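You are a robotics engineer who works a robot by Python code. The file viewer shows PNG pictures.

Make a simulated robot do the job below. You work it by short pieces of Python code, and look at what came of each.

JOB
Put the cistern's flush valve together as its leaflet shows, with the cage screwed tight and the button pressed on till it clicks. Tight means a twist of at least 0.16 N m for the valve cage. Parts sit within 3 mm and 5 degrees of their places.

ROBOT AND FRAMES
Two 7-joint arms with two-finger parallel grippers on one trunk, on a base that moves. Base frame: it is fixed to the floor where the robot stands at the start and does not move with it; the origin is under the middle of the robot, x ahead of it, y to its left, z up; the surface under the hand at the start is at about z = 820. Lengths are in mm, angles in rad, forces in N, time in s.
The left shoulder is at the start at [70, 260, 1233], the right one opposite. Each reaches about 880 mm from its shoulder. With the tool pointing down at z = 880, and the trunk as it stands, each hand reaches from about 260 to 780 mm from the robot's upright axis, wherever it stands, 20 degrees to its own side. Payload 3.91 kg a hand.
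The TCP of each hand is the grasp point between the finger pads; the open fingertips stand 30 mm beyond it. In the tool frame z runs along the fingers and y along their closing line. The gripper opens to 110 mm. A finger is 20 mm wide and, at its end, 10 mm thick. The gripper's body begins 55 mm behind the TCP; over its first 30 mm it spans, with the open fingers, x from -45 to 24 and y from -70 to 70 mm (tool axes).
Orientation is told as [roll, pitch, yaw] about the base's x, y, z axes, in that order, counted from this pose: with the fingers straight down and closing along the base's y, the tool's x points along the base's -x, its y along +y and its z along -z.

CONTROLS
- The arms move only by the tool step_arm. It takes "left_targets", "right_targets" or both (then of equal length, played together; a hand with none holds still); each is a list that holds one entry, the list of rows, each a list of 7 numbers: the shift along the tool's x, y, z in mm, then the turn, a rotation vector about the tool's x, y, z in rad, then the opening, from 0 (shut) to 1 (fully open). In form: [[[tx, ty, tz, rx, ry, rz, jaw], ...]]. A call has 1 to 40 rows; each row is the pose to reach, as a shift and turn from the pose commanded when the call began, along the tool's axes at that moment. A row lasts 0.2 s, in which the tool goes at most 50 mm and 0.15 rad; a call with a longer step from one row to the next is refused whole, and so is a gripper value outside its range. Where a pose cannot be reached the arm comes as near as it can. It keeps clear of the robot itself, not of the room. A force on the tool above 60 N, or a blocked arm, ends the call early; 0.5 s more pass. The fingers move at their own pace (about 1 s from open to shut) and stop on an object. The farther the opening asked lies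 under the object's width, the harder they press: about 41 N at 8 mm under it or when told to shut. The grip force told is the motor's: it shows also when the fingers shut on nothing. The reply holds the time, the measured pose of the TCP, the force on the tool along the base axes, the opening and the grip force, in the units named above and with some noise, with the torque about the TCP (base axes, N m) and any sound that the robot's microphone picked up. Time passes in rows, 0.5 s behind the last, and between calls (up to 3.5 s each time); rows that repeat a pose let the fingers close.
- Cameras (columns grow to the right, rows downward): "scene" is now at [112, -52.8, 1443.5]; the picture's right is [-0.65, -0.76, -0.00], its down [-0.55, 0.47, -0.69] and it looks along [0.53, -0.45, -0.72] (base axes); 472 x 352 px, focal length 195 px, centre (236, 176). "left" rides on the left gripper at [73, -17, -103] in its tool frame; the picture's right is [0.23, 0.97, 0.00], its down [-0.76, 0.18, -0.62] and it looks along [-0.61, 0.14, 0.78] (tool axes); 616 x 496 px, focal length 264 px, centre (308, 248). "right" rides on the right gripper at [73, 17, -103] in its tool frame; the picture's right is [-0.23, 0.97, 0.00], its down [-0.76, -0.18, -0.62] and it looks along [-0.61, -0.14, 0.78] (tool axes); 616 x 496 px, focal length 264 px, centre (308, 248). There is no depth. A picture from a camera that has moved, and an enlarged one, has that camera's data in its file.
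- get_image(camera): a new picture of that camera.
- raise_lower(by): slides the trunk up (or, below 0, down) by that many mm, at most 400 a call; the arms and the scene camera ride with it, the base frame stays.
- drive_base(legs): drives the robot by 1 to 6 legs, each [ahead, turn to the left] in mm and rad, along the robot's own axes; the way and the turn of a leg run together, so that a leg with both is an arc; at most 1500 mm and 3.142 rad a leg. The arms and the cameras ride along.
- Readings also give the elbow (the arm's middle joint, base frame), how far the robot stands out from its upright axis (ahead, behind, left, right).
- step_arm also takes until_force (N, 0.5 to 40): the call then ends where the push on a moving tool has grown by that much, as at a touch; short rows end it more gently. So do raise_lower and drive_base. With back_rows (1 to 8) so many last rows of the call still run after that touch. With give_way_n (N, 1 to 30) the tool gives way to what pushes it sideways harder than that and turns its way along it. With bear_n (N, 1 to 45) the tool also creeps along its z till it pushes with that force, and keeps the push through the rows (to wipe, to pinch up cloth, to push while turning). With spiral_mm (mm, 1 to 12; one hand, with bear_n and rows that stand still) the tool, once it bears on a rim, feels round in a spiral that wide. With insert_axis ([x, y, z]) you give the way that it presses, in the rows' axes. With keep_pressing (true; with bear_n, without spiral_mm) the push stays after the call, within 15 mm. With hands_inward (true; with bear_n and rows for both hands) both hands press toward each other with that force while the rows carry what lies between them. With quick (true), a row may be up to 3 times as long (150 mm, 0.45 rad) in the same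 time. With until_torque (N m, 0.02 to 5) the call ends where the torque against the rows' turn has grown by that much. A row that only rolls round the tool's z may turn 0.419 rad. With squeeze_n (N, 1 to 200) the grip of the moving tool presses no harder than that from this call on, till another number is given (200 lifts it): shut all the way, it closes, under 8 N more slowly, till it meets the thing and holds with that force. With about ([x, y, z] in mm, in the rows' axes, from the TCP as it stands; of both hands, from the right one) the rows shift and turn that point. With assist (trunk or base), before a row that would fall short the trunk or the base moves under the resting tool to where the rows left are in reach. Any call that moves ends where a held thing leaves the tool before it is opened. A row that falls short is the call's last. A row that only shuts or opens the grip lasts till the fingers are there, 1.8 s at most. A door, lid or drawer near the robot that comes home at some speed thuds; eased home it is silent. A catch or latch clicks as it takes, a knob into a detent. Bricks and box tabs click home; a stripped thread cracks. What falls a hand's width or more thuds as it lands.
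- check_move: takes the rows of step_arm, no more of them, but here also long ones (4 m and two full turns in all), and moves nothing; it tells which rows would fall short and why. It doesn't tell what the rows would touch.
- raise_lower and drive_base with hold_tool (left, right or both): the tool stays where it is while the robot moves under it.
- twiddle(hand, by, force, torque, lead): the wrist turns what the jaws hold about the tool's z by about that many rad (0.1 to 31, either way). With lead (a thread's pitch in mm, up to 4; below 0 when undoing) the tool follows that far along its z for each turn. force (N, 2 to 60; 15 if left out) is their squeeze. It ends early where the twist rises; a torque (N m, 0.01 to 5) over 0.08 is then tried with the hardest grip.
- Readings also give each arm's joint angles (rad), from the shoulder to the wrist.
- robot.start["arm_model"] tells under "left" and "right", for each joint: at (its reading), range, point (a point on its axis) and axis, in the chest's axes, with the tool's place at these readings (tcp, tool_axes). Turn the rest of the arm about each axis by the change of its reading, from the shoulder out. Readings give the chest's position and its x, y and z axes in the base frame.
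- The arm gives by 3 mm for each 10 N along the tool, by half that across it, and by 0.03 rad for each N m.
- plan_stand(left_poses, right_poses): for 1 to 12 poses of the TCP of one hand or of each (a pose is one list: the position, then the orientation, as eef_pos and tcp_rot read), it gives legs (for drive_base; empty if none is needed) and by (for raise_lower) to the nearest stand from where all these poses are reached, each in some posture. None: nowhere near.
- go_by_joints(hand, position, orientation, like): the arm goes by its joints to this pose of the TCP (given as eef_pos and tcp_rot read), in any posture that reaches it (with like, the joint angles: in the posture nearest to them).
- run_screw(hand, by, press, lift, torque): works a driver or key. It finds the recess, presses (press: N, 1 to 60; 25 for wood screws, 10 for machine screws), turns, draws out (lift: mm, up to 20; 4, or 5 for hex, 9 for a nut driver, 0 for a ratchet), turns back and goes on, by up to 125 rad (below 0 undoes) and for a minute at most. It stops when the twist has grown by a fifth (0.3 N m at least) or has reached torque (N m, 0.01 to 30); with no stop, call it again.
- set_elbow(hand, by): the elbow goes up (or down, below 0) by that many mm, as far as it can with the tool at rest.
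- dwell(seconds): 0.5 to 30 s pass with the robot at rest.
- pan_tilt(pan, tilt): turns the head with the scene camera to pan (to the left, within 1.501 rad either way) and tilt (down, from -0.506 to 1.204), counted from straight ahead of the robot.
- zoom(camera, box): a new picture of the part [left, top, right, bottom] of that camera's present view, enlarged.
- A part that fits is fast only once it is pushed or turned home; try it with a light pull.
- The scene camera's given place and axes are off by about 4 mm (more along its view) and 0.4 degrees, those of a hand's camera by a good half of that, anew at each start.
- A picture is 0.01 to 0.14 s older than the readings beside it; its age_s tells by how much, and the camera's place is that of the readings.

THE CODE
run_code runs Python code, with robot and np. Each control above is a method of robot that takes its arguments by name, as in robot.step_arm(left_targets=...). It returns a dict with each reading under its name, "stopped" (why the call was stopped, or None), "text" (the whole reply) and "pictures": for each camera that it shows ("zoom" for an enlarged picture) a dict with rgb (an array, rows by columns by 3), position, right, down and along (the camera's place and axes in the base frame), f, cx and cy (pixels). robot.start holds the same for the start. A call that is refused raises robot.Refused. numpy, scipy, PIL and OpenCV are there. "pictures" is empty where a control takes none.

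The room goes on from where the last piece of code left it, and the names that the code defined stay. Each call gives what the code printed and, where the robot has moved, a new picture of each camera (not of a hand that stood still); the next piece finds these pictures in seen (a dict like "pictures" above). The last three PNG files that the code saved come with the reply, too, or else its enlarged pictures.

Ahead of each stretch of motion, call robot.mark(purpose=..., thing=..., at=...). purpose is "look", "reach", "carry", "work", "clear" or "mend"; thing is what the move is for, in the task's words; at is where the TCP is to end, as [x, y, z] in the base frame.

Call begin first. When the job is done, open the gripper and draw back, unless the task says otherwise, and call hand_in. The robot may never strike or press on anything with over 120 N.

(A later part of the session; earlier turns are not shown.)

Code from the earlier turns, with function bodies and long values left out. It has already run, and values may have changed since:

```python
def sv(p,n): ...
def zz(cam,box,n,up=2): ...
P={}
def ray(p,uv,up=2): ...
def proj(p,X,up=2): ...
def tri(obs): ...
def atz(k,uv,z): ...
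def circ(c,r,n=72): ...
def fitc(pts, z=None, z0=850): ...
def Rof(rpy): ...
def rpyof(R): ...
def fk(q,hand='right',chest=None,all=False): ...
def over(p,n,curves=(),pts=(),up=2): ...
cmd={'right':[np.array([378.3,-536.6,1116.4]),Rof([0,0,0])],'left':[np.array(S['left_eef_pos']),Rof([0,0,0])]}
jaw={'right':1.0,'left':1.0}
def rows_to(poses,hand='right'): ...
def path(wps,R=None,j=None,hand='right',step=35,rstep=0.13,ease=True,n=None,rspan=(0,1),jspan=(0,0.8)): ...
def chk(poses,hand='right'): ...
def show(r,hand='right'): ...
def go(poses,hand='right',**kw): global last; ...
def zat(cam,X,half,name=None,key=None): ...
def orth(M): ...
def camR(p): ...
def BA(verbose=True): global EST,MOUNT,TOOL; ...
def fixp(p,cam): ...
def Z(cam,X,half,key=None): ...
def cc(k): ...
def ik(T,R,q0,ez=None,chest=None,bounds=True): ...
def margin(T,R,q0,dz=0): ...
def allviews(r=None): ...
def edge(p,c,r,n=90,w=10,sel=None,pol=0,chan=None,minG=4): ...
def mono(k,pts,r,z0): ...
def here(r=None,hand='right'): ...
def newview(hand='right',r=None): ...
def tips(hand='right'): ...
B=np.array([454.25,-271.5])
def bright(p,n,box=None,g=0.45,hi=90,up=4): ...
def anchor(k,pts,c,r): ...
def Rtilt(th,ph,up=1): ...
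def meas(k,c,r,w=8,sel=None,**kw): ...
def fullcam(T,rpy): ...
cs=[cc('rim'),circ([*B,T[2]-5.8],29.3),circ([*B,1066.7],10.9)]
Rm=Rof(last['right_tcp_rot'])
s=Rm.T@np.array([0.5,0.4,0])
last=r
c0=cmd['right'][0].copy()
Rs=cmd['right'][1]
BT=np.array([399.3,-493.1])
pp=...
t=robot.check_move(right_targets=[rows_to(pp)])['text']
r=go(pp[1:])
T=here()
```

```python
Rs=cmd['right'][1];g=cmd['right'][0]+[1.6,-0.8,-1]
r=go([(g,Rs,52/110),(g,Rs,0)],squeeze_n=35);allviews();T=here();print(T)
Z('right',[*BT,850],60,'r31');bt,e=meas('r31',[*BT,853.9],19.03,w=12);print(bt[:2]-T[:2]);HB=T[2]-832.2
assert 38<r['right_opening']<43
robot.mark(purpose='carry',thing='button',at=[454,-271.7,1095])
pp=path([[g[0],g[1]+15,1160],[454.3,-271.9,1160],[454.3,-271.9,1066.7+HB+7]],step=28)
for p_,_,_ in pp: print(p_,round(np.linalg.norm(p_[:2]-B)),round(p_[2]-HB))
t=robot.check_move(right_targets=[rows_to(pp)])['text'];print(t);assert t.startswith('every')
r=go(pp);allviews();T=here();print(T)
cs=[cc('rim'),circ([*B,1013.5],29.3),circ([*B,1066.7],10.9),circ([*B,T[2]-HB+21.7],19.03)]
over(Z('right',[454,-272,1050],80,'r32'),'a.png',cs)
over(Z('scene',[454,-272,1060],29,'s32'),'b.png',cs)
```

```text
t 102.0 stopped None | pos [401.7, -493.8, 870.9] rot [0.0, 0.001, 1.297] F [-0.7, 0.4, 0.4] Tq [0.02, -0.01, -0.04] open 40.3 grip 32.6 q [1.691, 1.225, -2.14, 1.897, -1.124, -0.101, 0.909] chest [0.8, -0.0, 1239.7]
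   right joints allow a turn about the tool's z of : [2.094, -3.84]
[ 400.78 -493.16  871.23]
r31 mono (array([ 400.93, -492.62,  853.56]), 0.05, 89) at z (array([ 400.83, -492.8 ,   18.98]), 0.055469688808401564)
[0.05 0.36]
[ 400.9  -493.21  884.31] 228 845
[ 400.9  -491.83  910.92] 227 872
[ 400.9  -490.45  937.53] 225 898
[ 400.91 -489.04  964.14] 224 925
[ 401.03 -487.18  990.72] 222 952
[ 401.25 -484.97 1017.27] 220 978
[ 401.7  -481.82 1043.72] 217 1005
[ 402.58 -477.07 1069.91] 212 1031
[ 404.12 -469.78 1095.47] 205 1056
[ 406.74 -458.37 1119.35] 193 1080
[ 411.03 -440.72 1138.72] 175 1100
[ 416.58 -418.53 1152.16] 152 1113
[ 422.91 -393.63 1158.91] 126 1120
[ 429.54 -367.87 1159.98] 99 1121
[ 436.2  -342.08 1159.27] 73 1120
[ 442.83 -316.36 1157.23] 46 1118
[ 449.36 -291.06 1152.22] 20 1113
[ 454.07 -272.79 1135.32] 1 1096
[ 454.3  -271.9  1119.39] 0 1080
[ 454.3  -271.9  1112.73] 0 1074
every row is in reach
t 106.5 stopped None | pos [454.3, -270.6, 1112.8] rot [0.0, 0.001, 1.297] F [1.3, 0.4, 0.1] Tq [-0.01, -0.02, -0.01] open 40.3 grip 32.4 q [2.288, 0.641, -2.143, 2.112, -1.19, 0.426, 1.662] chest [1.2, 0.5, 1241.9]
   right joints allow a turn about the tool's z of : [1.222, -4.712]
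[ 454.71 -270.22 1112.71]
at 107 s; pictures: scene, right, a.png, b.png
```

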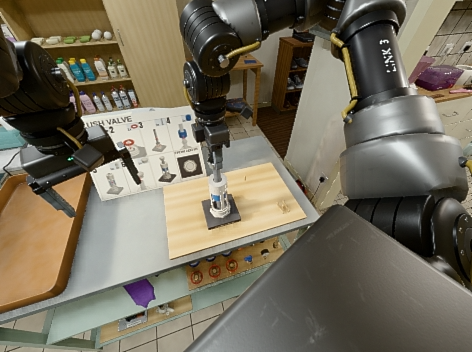

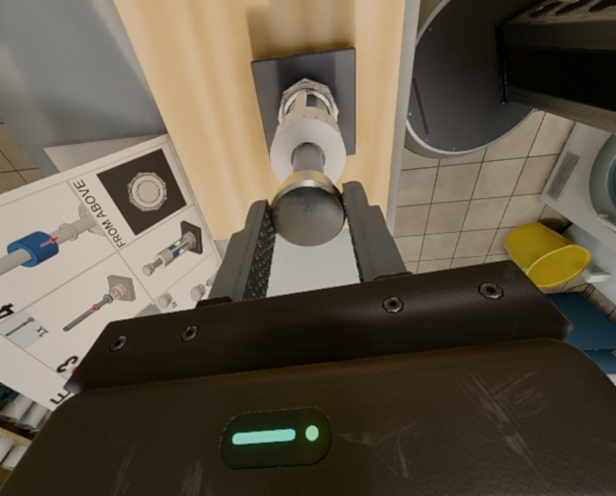

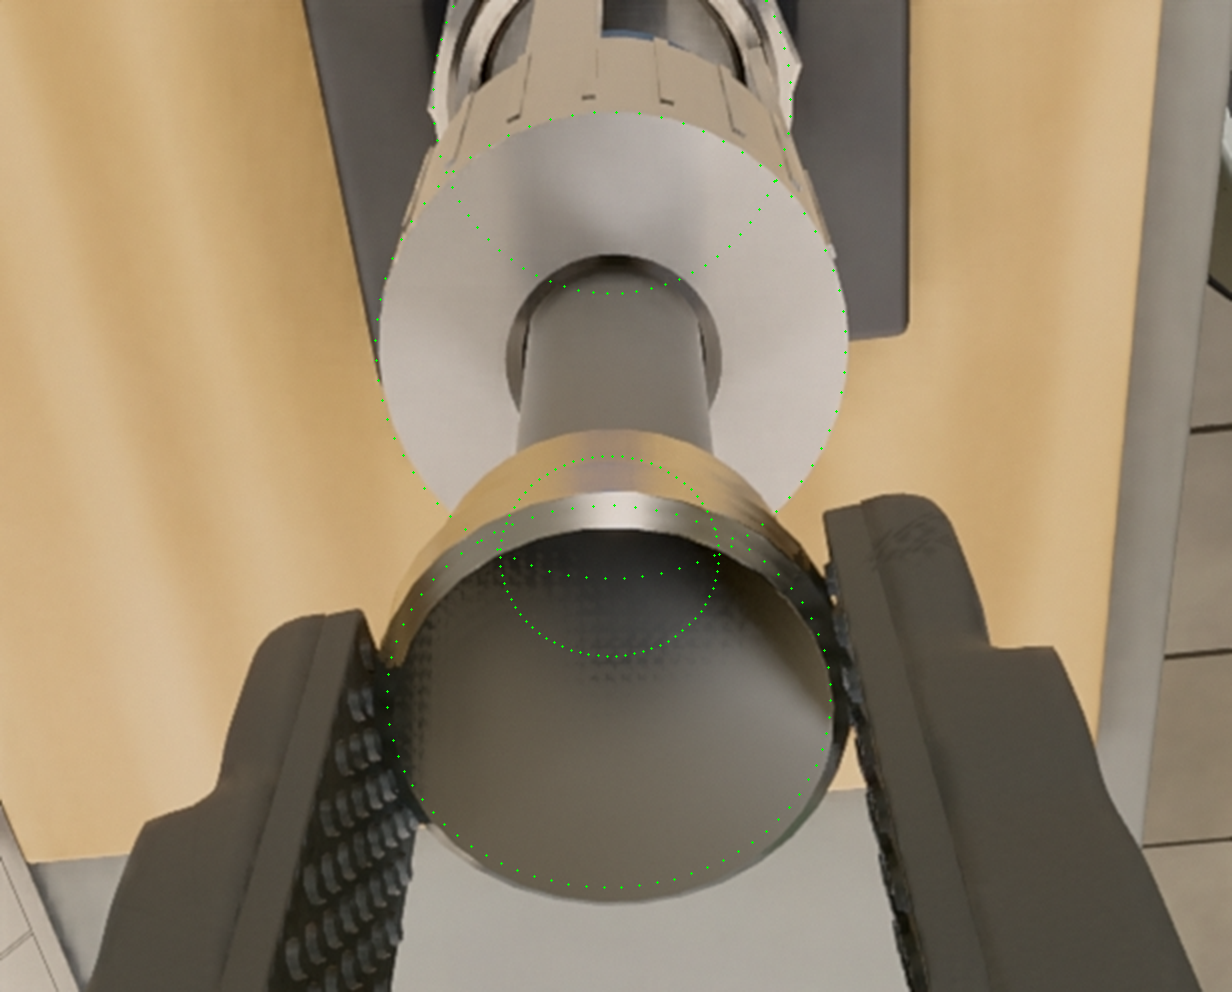

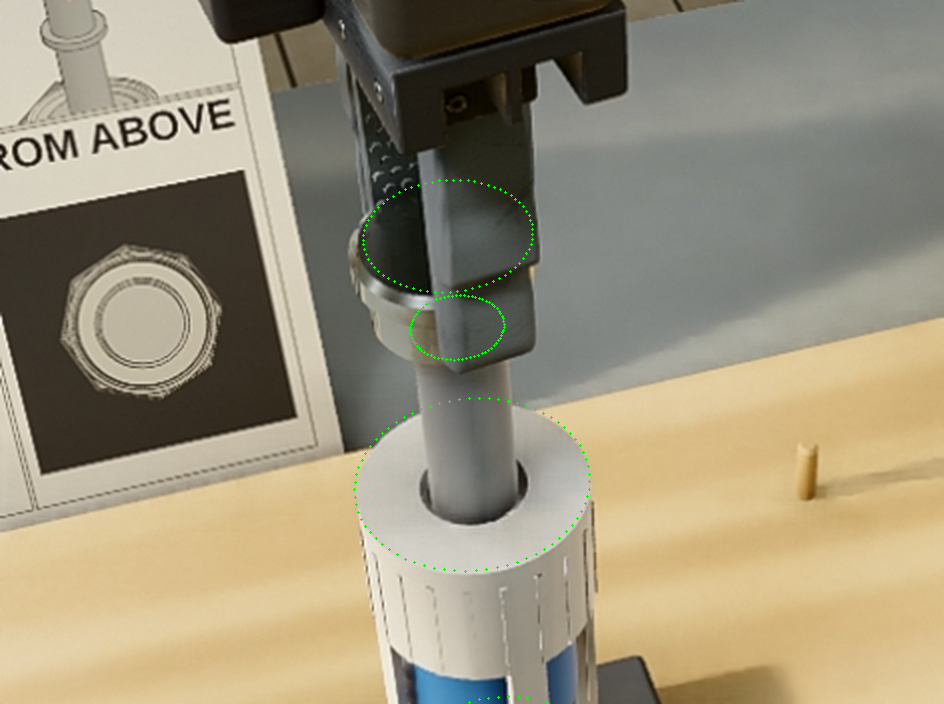

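```python
ct,e=meas('r32',[*B,1013.5],29.3,w=4,sel=lambda u,v:(260<v<500 and not 450<u<780) or v<150,minG=2)
bt,e=meas('r32',[T[0],T[1]+0.36,T[2]-HB+21.7],19.03,w=4,sel=lambda u,v:v<600 or u>800)
d=ct[:2]-bt[:2];print(d);assert np.linalg.norm(d)<2.6
g=cmd['right'][0]+[d[0],d[1],0];dz=g[2]-T[2]
zs=[1111.7,1110]+list(np.arange(1108,1085,-2.))
r=go([(np.array([g[0],g[1],z+dz]),Rs,0) for z in zs],until_force=5);allviews();T=here();print(T,'tube inside by',1066.7-(T[2]-HB))
cs=[circ([*B,1013.5],29.3),circ([*B,T[2]-HB+21.7],19.03)]
over(Z('right',[454,-272,1050],80,'r33'),'a.png',cs)
over(Z('scene',[454,-272,1060],29,'s33'),'b.png',cs)
```

```text
r32 mono (array([ 454.02, -271.29, 1012.84]), 0.06, 48) at z (array([ 453.91, -271.51,   29.21]), 0.07326107444676774)
r32 mono (array([ 454.85, -269.56, 1095.05]), 0.04, 40) at z (array([ 454.76, -269.74,   18.98]), 0.07373960549506246)
[-0.85 -1.76]
t 109.5 stopped stopped in row 13 (right hand): the force on the tool changed by as much as was asked; the commanded pose now lies on the row's line, as far along as the tool got | pos [455.3, -272.7, 1094.2] rot [0.002, 0.001, 1.297] F [0.3, 0.0, 0.8] Tq [-0.01, 0.02, -0.03] open 40.3 grip 33.2 q [2.248, 0.648, -2.149, 2.122, -1.18, 0.379, 1.667] chest [1.0, 0.3, 1241.8]
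   right joints allow a turn about the tool's z of : [1.222, -4.712]
   stopped in row 13 (right hand) : the force on the tool changed by as much as was asked; the commanded pose now lies on the row's line, as far along as the tool got
[ 455.13 -272.41 1094.45] tube inside by 11.281228223367407
at 110 s; pictures: scene, right, a.png, b.png
```

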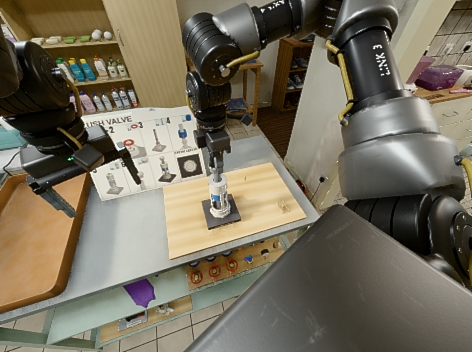

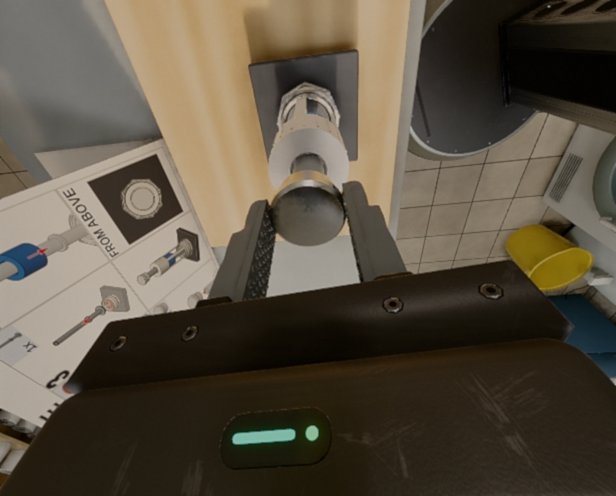

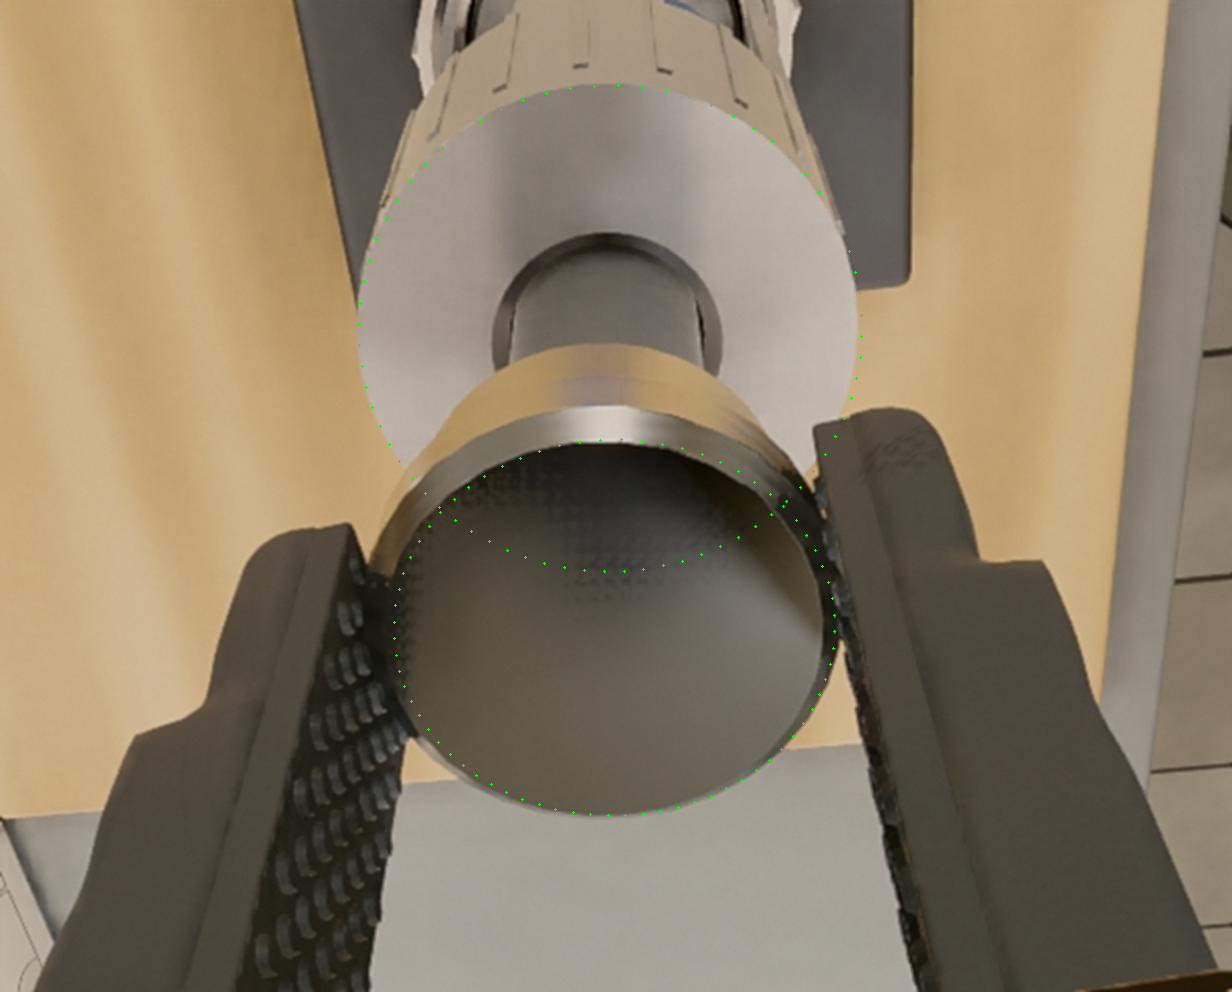

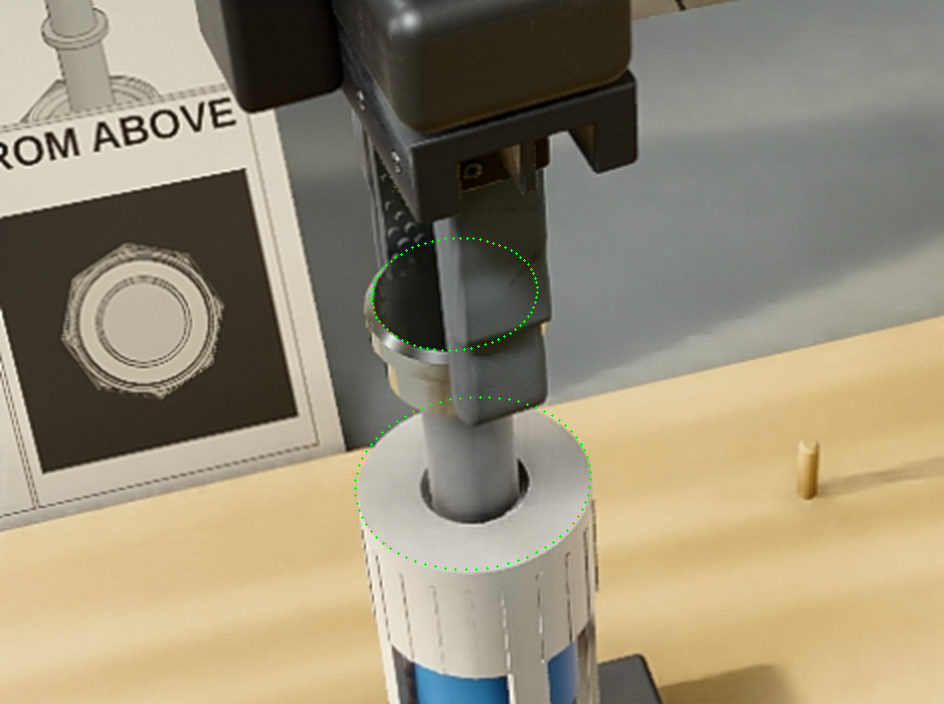

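```python
robot.mark(purpose='work',thing='button',at=[454.5,-272,1091])
s=Rs.T@np.array([-0.4,0.2,0])
r=robot.step_arm(right_targets=[[[float(s[0]),float(s[1]),float(z),0,0,0,0] for z in np.arange(1.5,16.6,1.5)]],until_force=26);last=r;show(r)
allviews();T=here();print(T,'tube inside by',1066.7-(T[2]-HB));print([l for l in r['text'].splitlines() if 'sound' in l or 'click' in l or 'heard' in l])
cs=[circ([*B,1013.5],29.3),circ([*B,T[2]-HB+21.7],19.03)]
over(Z('right',[454,-272,1050],80,'r34'),'a.png',cs)
over(Z('scene',[454,-272,1060],29,'s34'),'b.png',cs)
```

```text
t 111.9 stopped stopped in row 9 (right hand): the force on the tool changed by as much as was asked; the commanded pose now lies on the row's line, as far along as the tool got | pos [454.0, -271.5, 1092.6] rot [0.0, 0.0, 1.297] F [0.0, -0.2, 2.4] Tq [-0.01, 0.01, -0.02] open 40.3 grip 32.3 q [2.241, 0.649, -2.14, 2.122, -1.185, 0.375, 1.669] chest [1.0, 0.1, 1241.5]
   right joints allow a turn about the tool's z of : [1.222, -4.712]
   heard : snap
   stopped in row 9 (right hand) : the force on the tool changed by as much as was asked; the commanded pose now lies on the row's line, as far along as the tool got
[ 454.67 -271.4  1093.15] tube inside by 12.583375769151417
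['heard: snap']
at 112 s; pictures: scene, a.png, b.png
```

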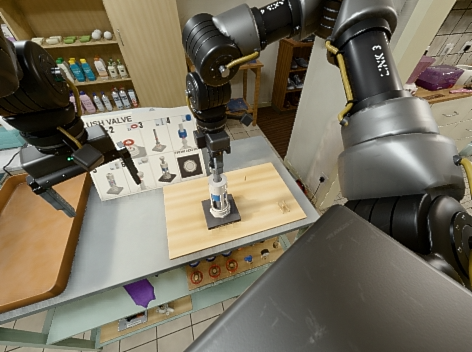

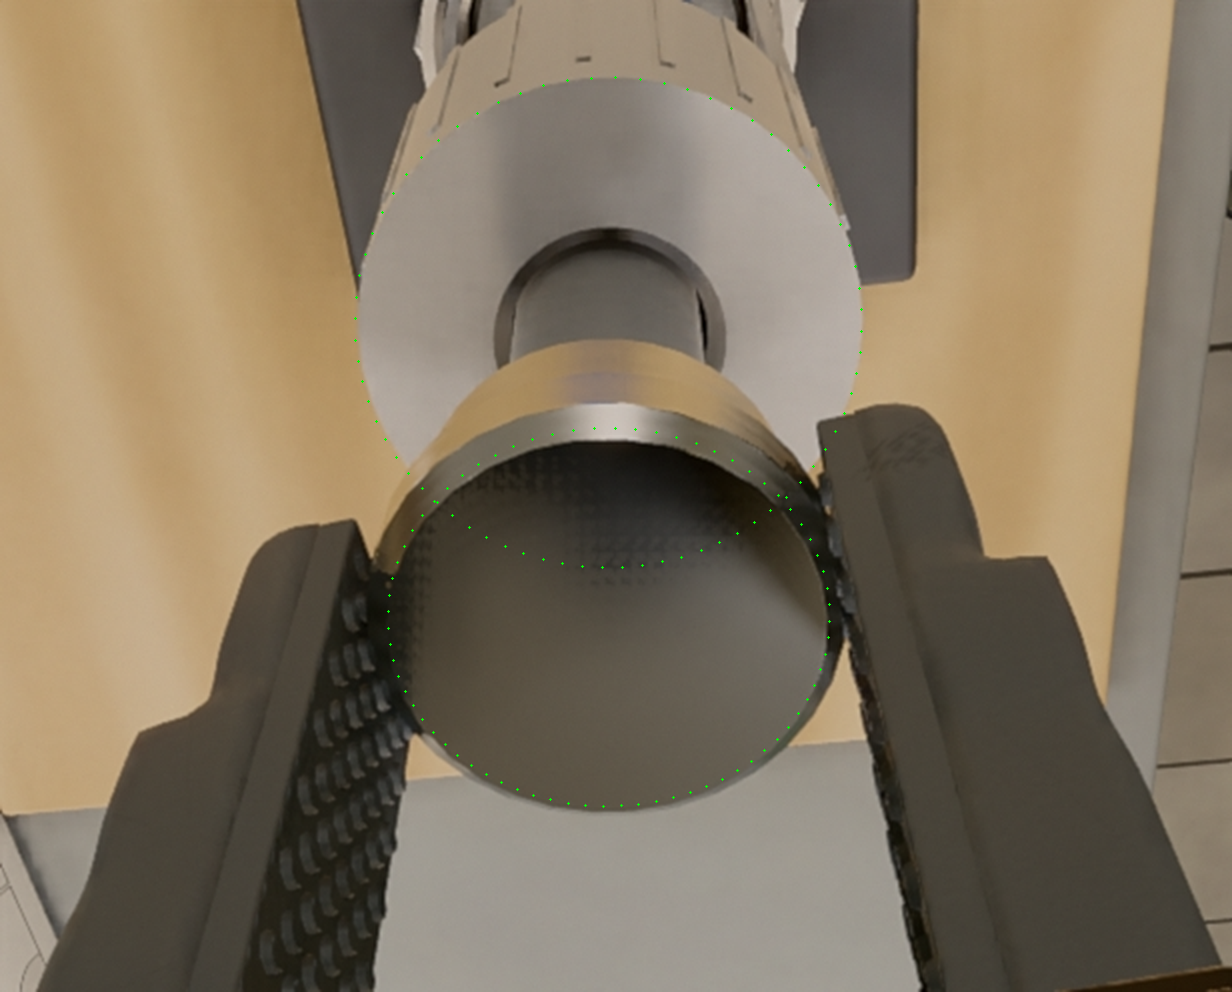

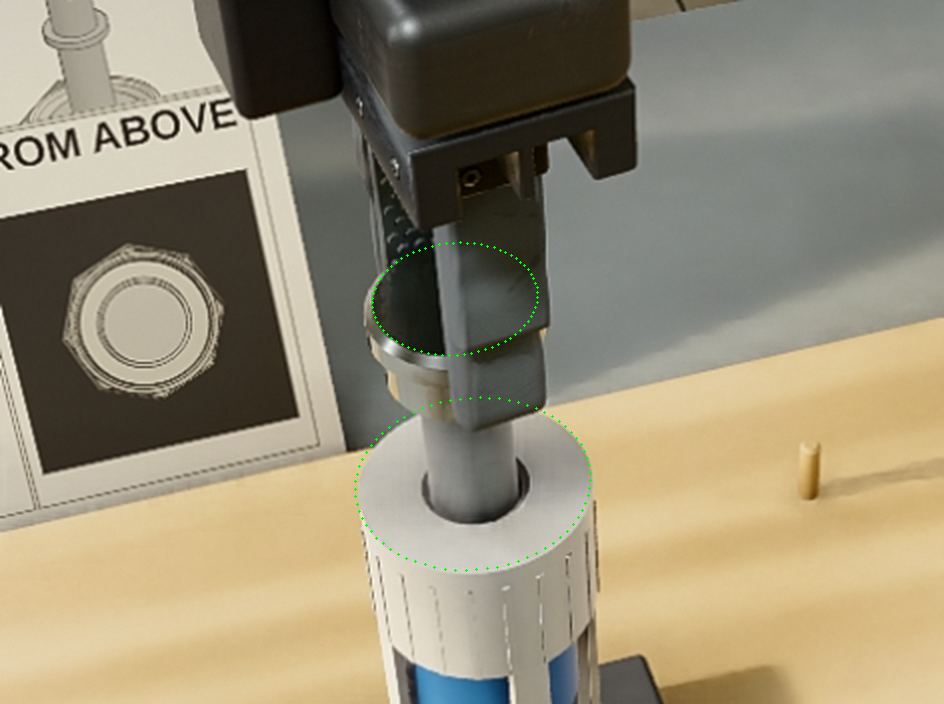

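```python
Z('left',[454,-272,905],55,'l35');over(P['l35'],'a.png',[cc('rim'),circ([*B,937],23.48)])
z0=T[2]
r=robot.step_arm(right_targets=[[[0,0,-1.3,0,0,0,0],[0,0,-2.5,0,0,0,0]]],until_force=6);last=r;show(r)
T=here();print(T[2]-z0)
Z('left',[454,-272,905],55,'l36');over(P['l36'],'b.png',[cc('rim'),circ([*B,937],23.48)])
```

```text
t 112.8 stopped None | pos [454.4, -272.7, 1095.3] rot [0.0, -0.003, 1.297] F [0.9, 0.2, -0.5] Tq [0.05, -0.03, 0.05] open 40.3 grip 32.4 q [2.244, 0.653, -2.14, 2.124, -1.187, 0.377, 1.667] chest [1.2, 0.3, 1241.9]
   right joints allow a turn about the tool's z of : [1.222, -4.712]
1.9723905426255897
at 113 s; pictures: scene, a.png, b.png
```

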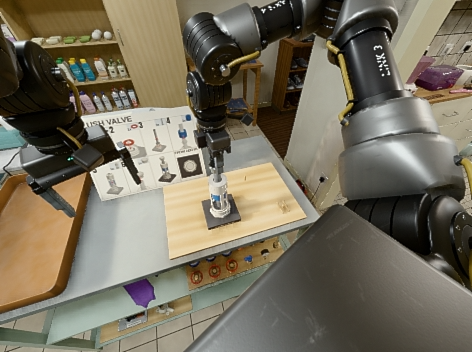

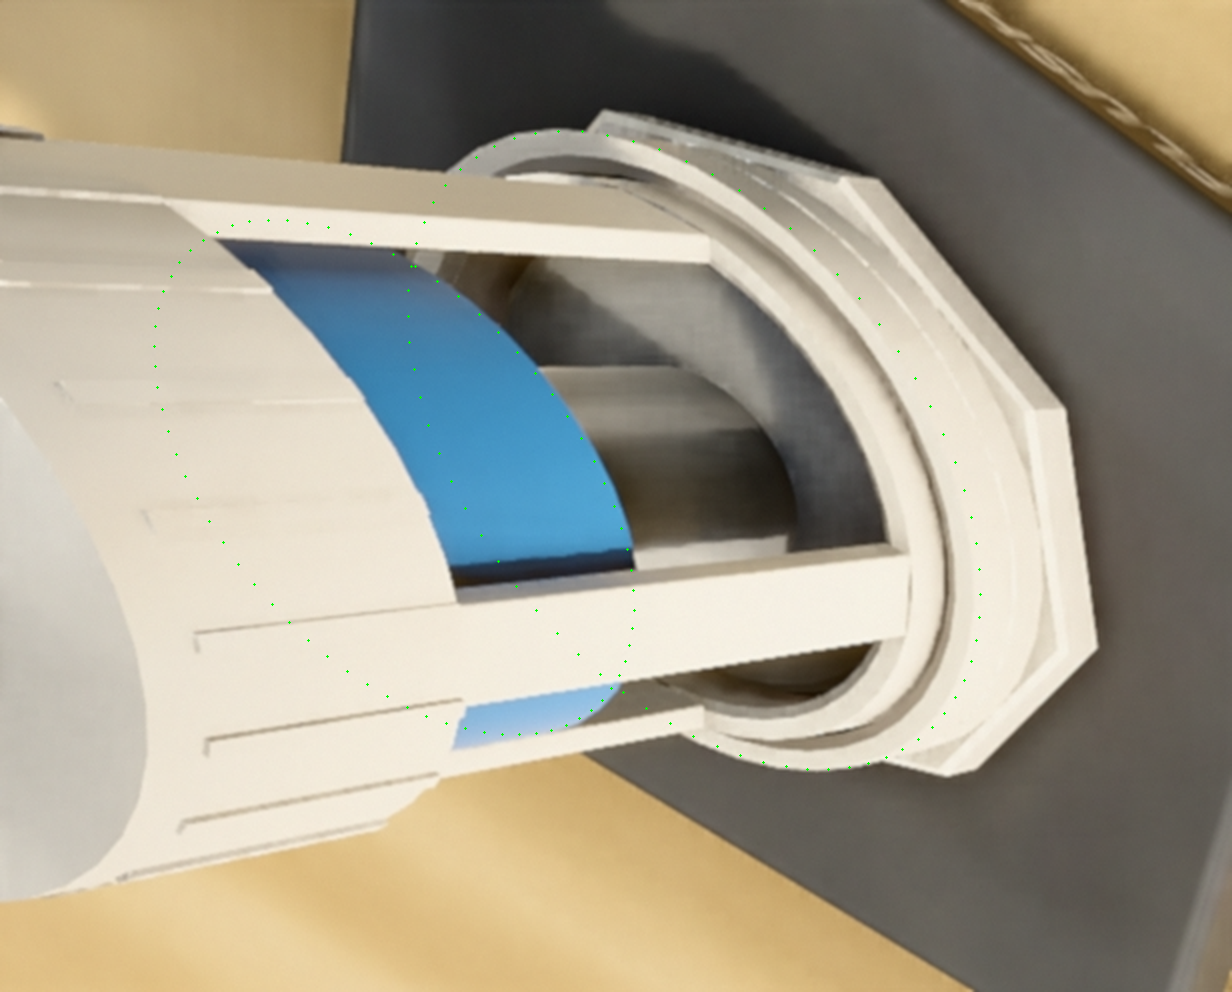

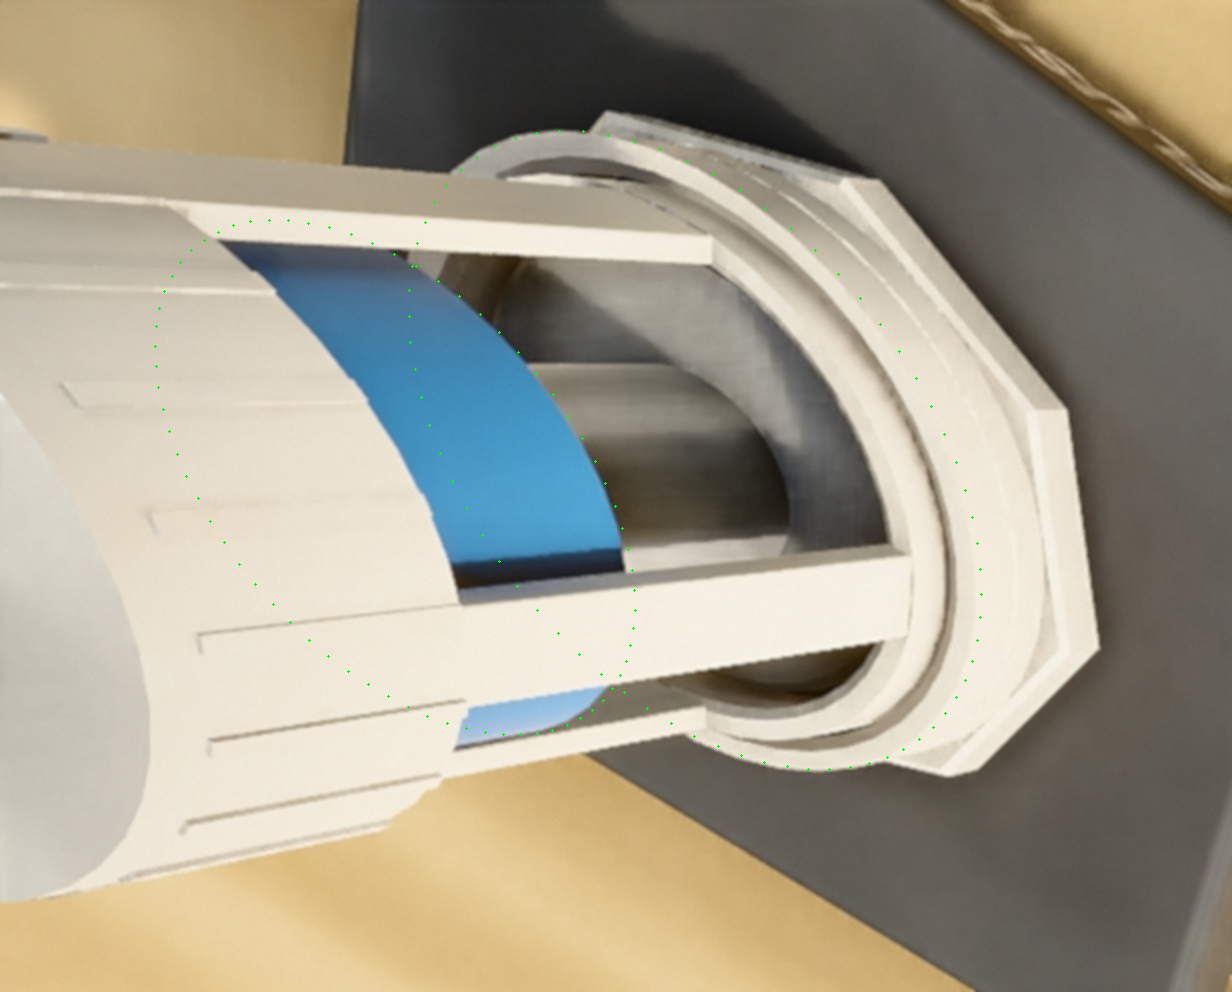

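```python
robot.mark(purpose='clear',thing='button',at=[420,-370,1190])
cmd['right']=[T.copy(),Rs];c1=T+[0,0,-2.3]
keep=cmd['right'];cmd['right']=[c1,Rs];jaw['right']=66/110
away=path([[c1[0],c1[1],1175],[420,-370,1190]],j=1.0,step=26);cmd['right']=keep
pp=[(c1,Rs,0),(c1,Rs,66/110)]+away
t=robot.check_move(right_targets=[rows_to(pp)])['text'];print(t);assert t.startswith('every')
r=go(pp);allviews()
cs=[cc('rim'),circ([*B,1013.5],29.3),circ([*B,937],23.48),circ([*B,1075.8],19.03)]
over(Z('right',[454,-272,990],100,'r37'),'a.png',cs)
over(Z('scene',[454,-272,975],45,'s37'),'b.png')
over(Z('left',[454,-272,905],55,'l37'),'c.png',cs)
```

```text
every row is in reach
t 115.7 stopped None | pos [417.7, -370.7, 1189.7] rot [0.001, -0.006, 1.3] F [0.0, 0.3, 0.3] Tq [0.03, 0.04, -0.01] open 109.8 grip 0.1 q [2.604, 0.841, -2.29, 2.098, -1.367, 0.606, 1.349] chest [0.1, 0.7, 1242.5]
   right joints allow a turn about the tool's z of : [1.571, -4.363]
at 116 s; pictures: scene, right, a.png, b.png, c.png
```

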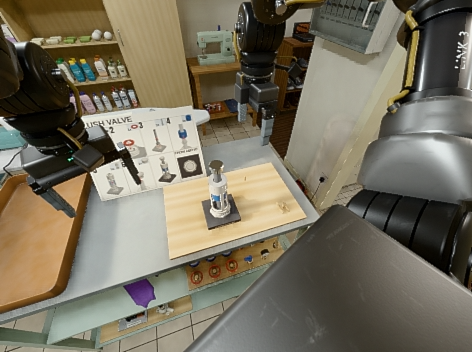

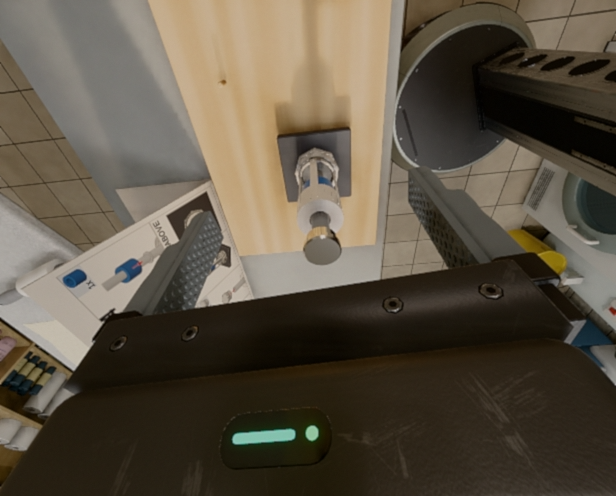

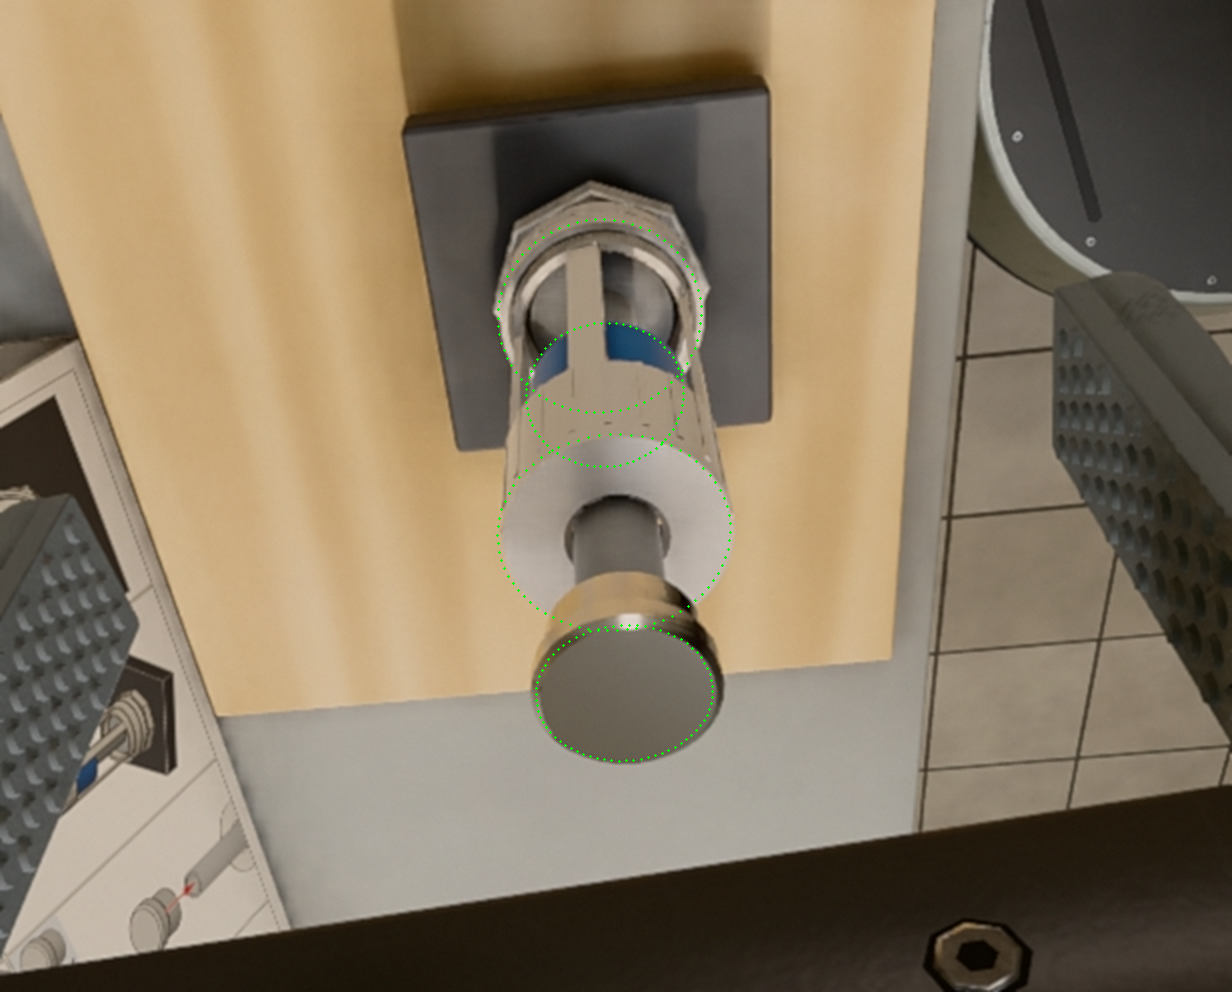

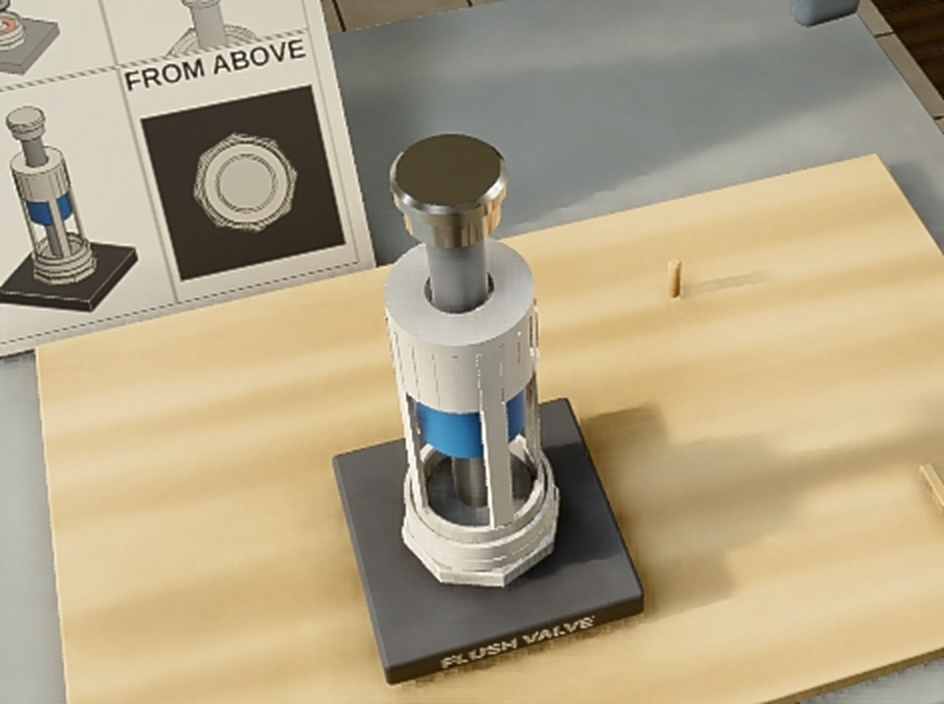

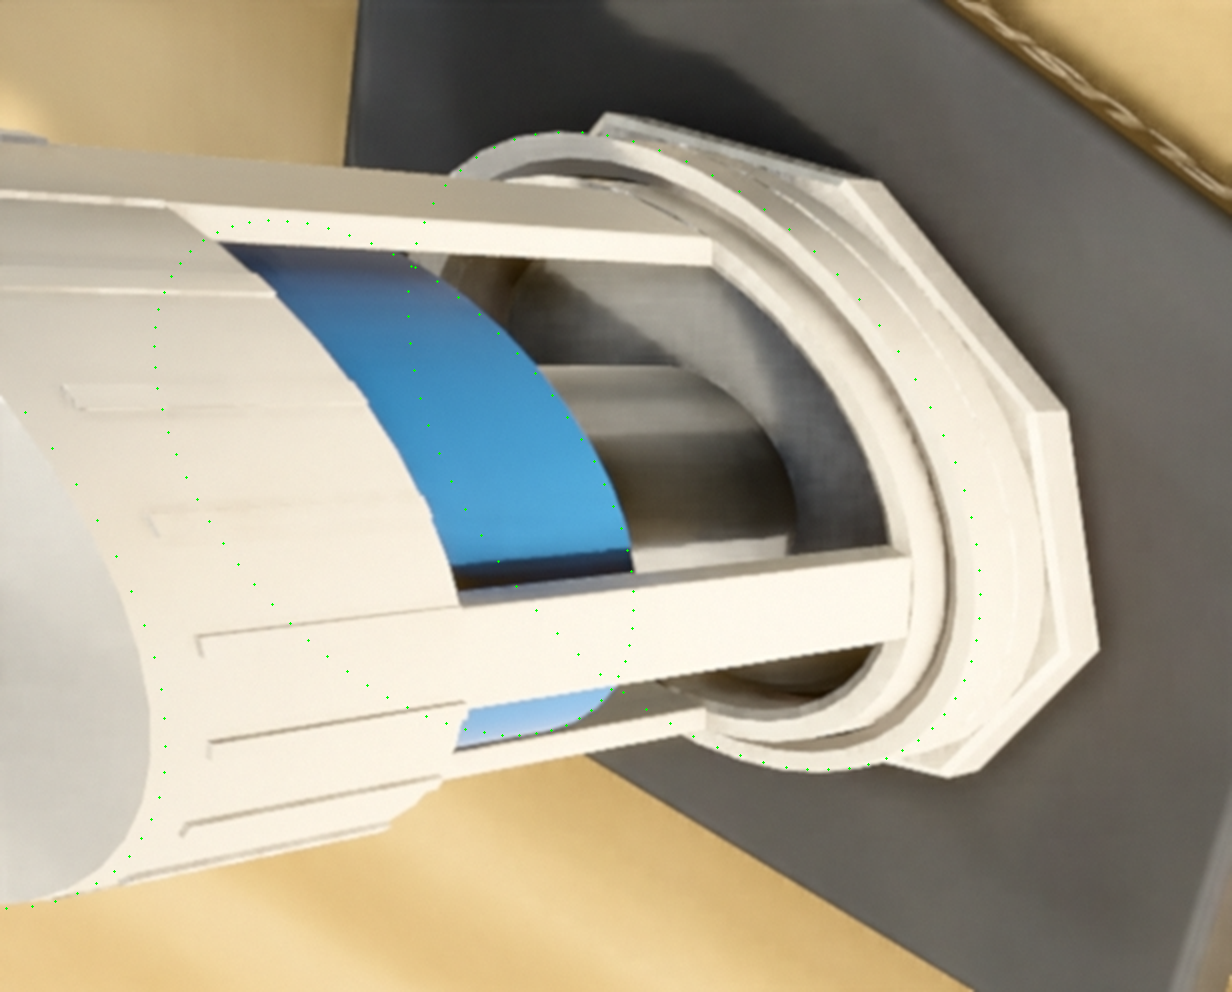

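Request:
hand_in()

```text
Handed in.
```

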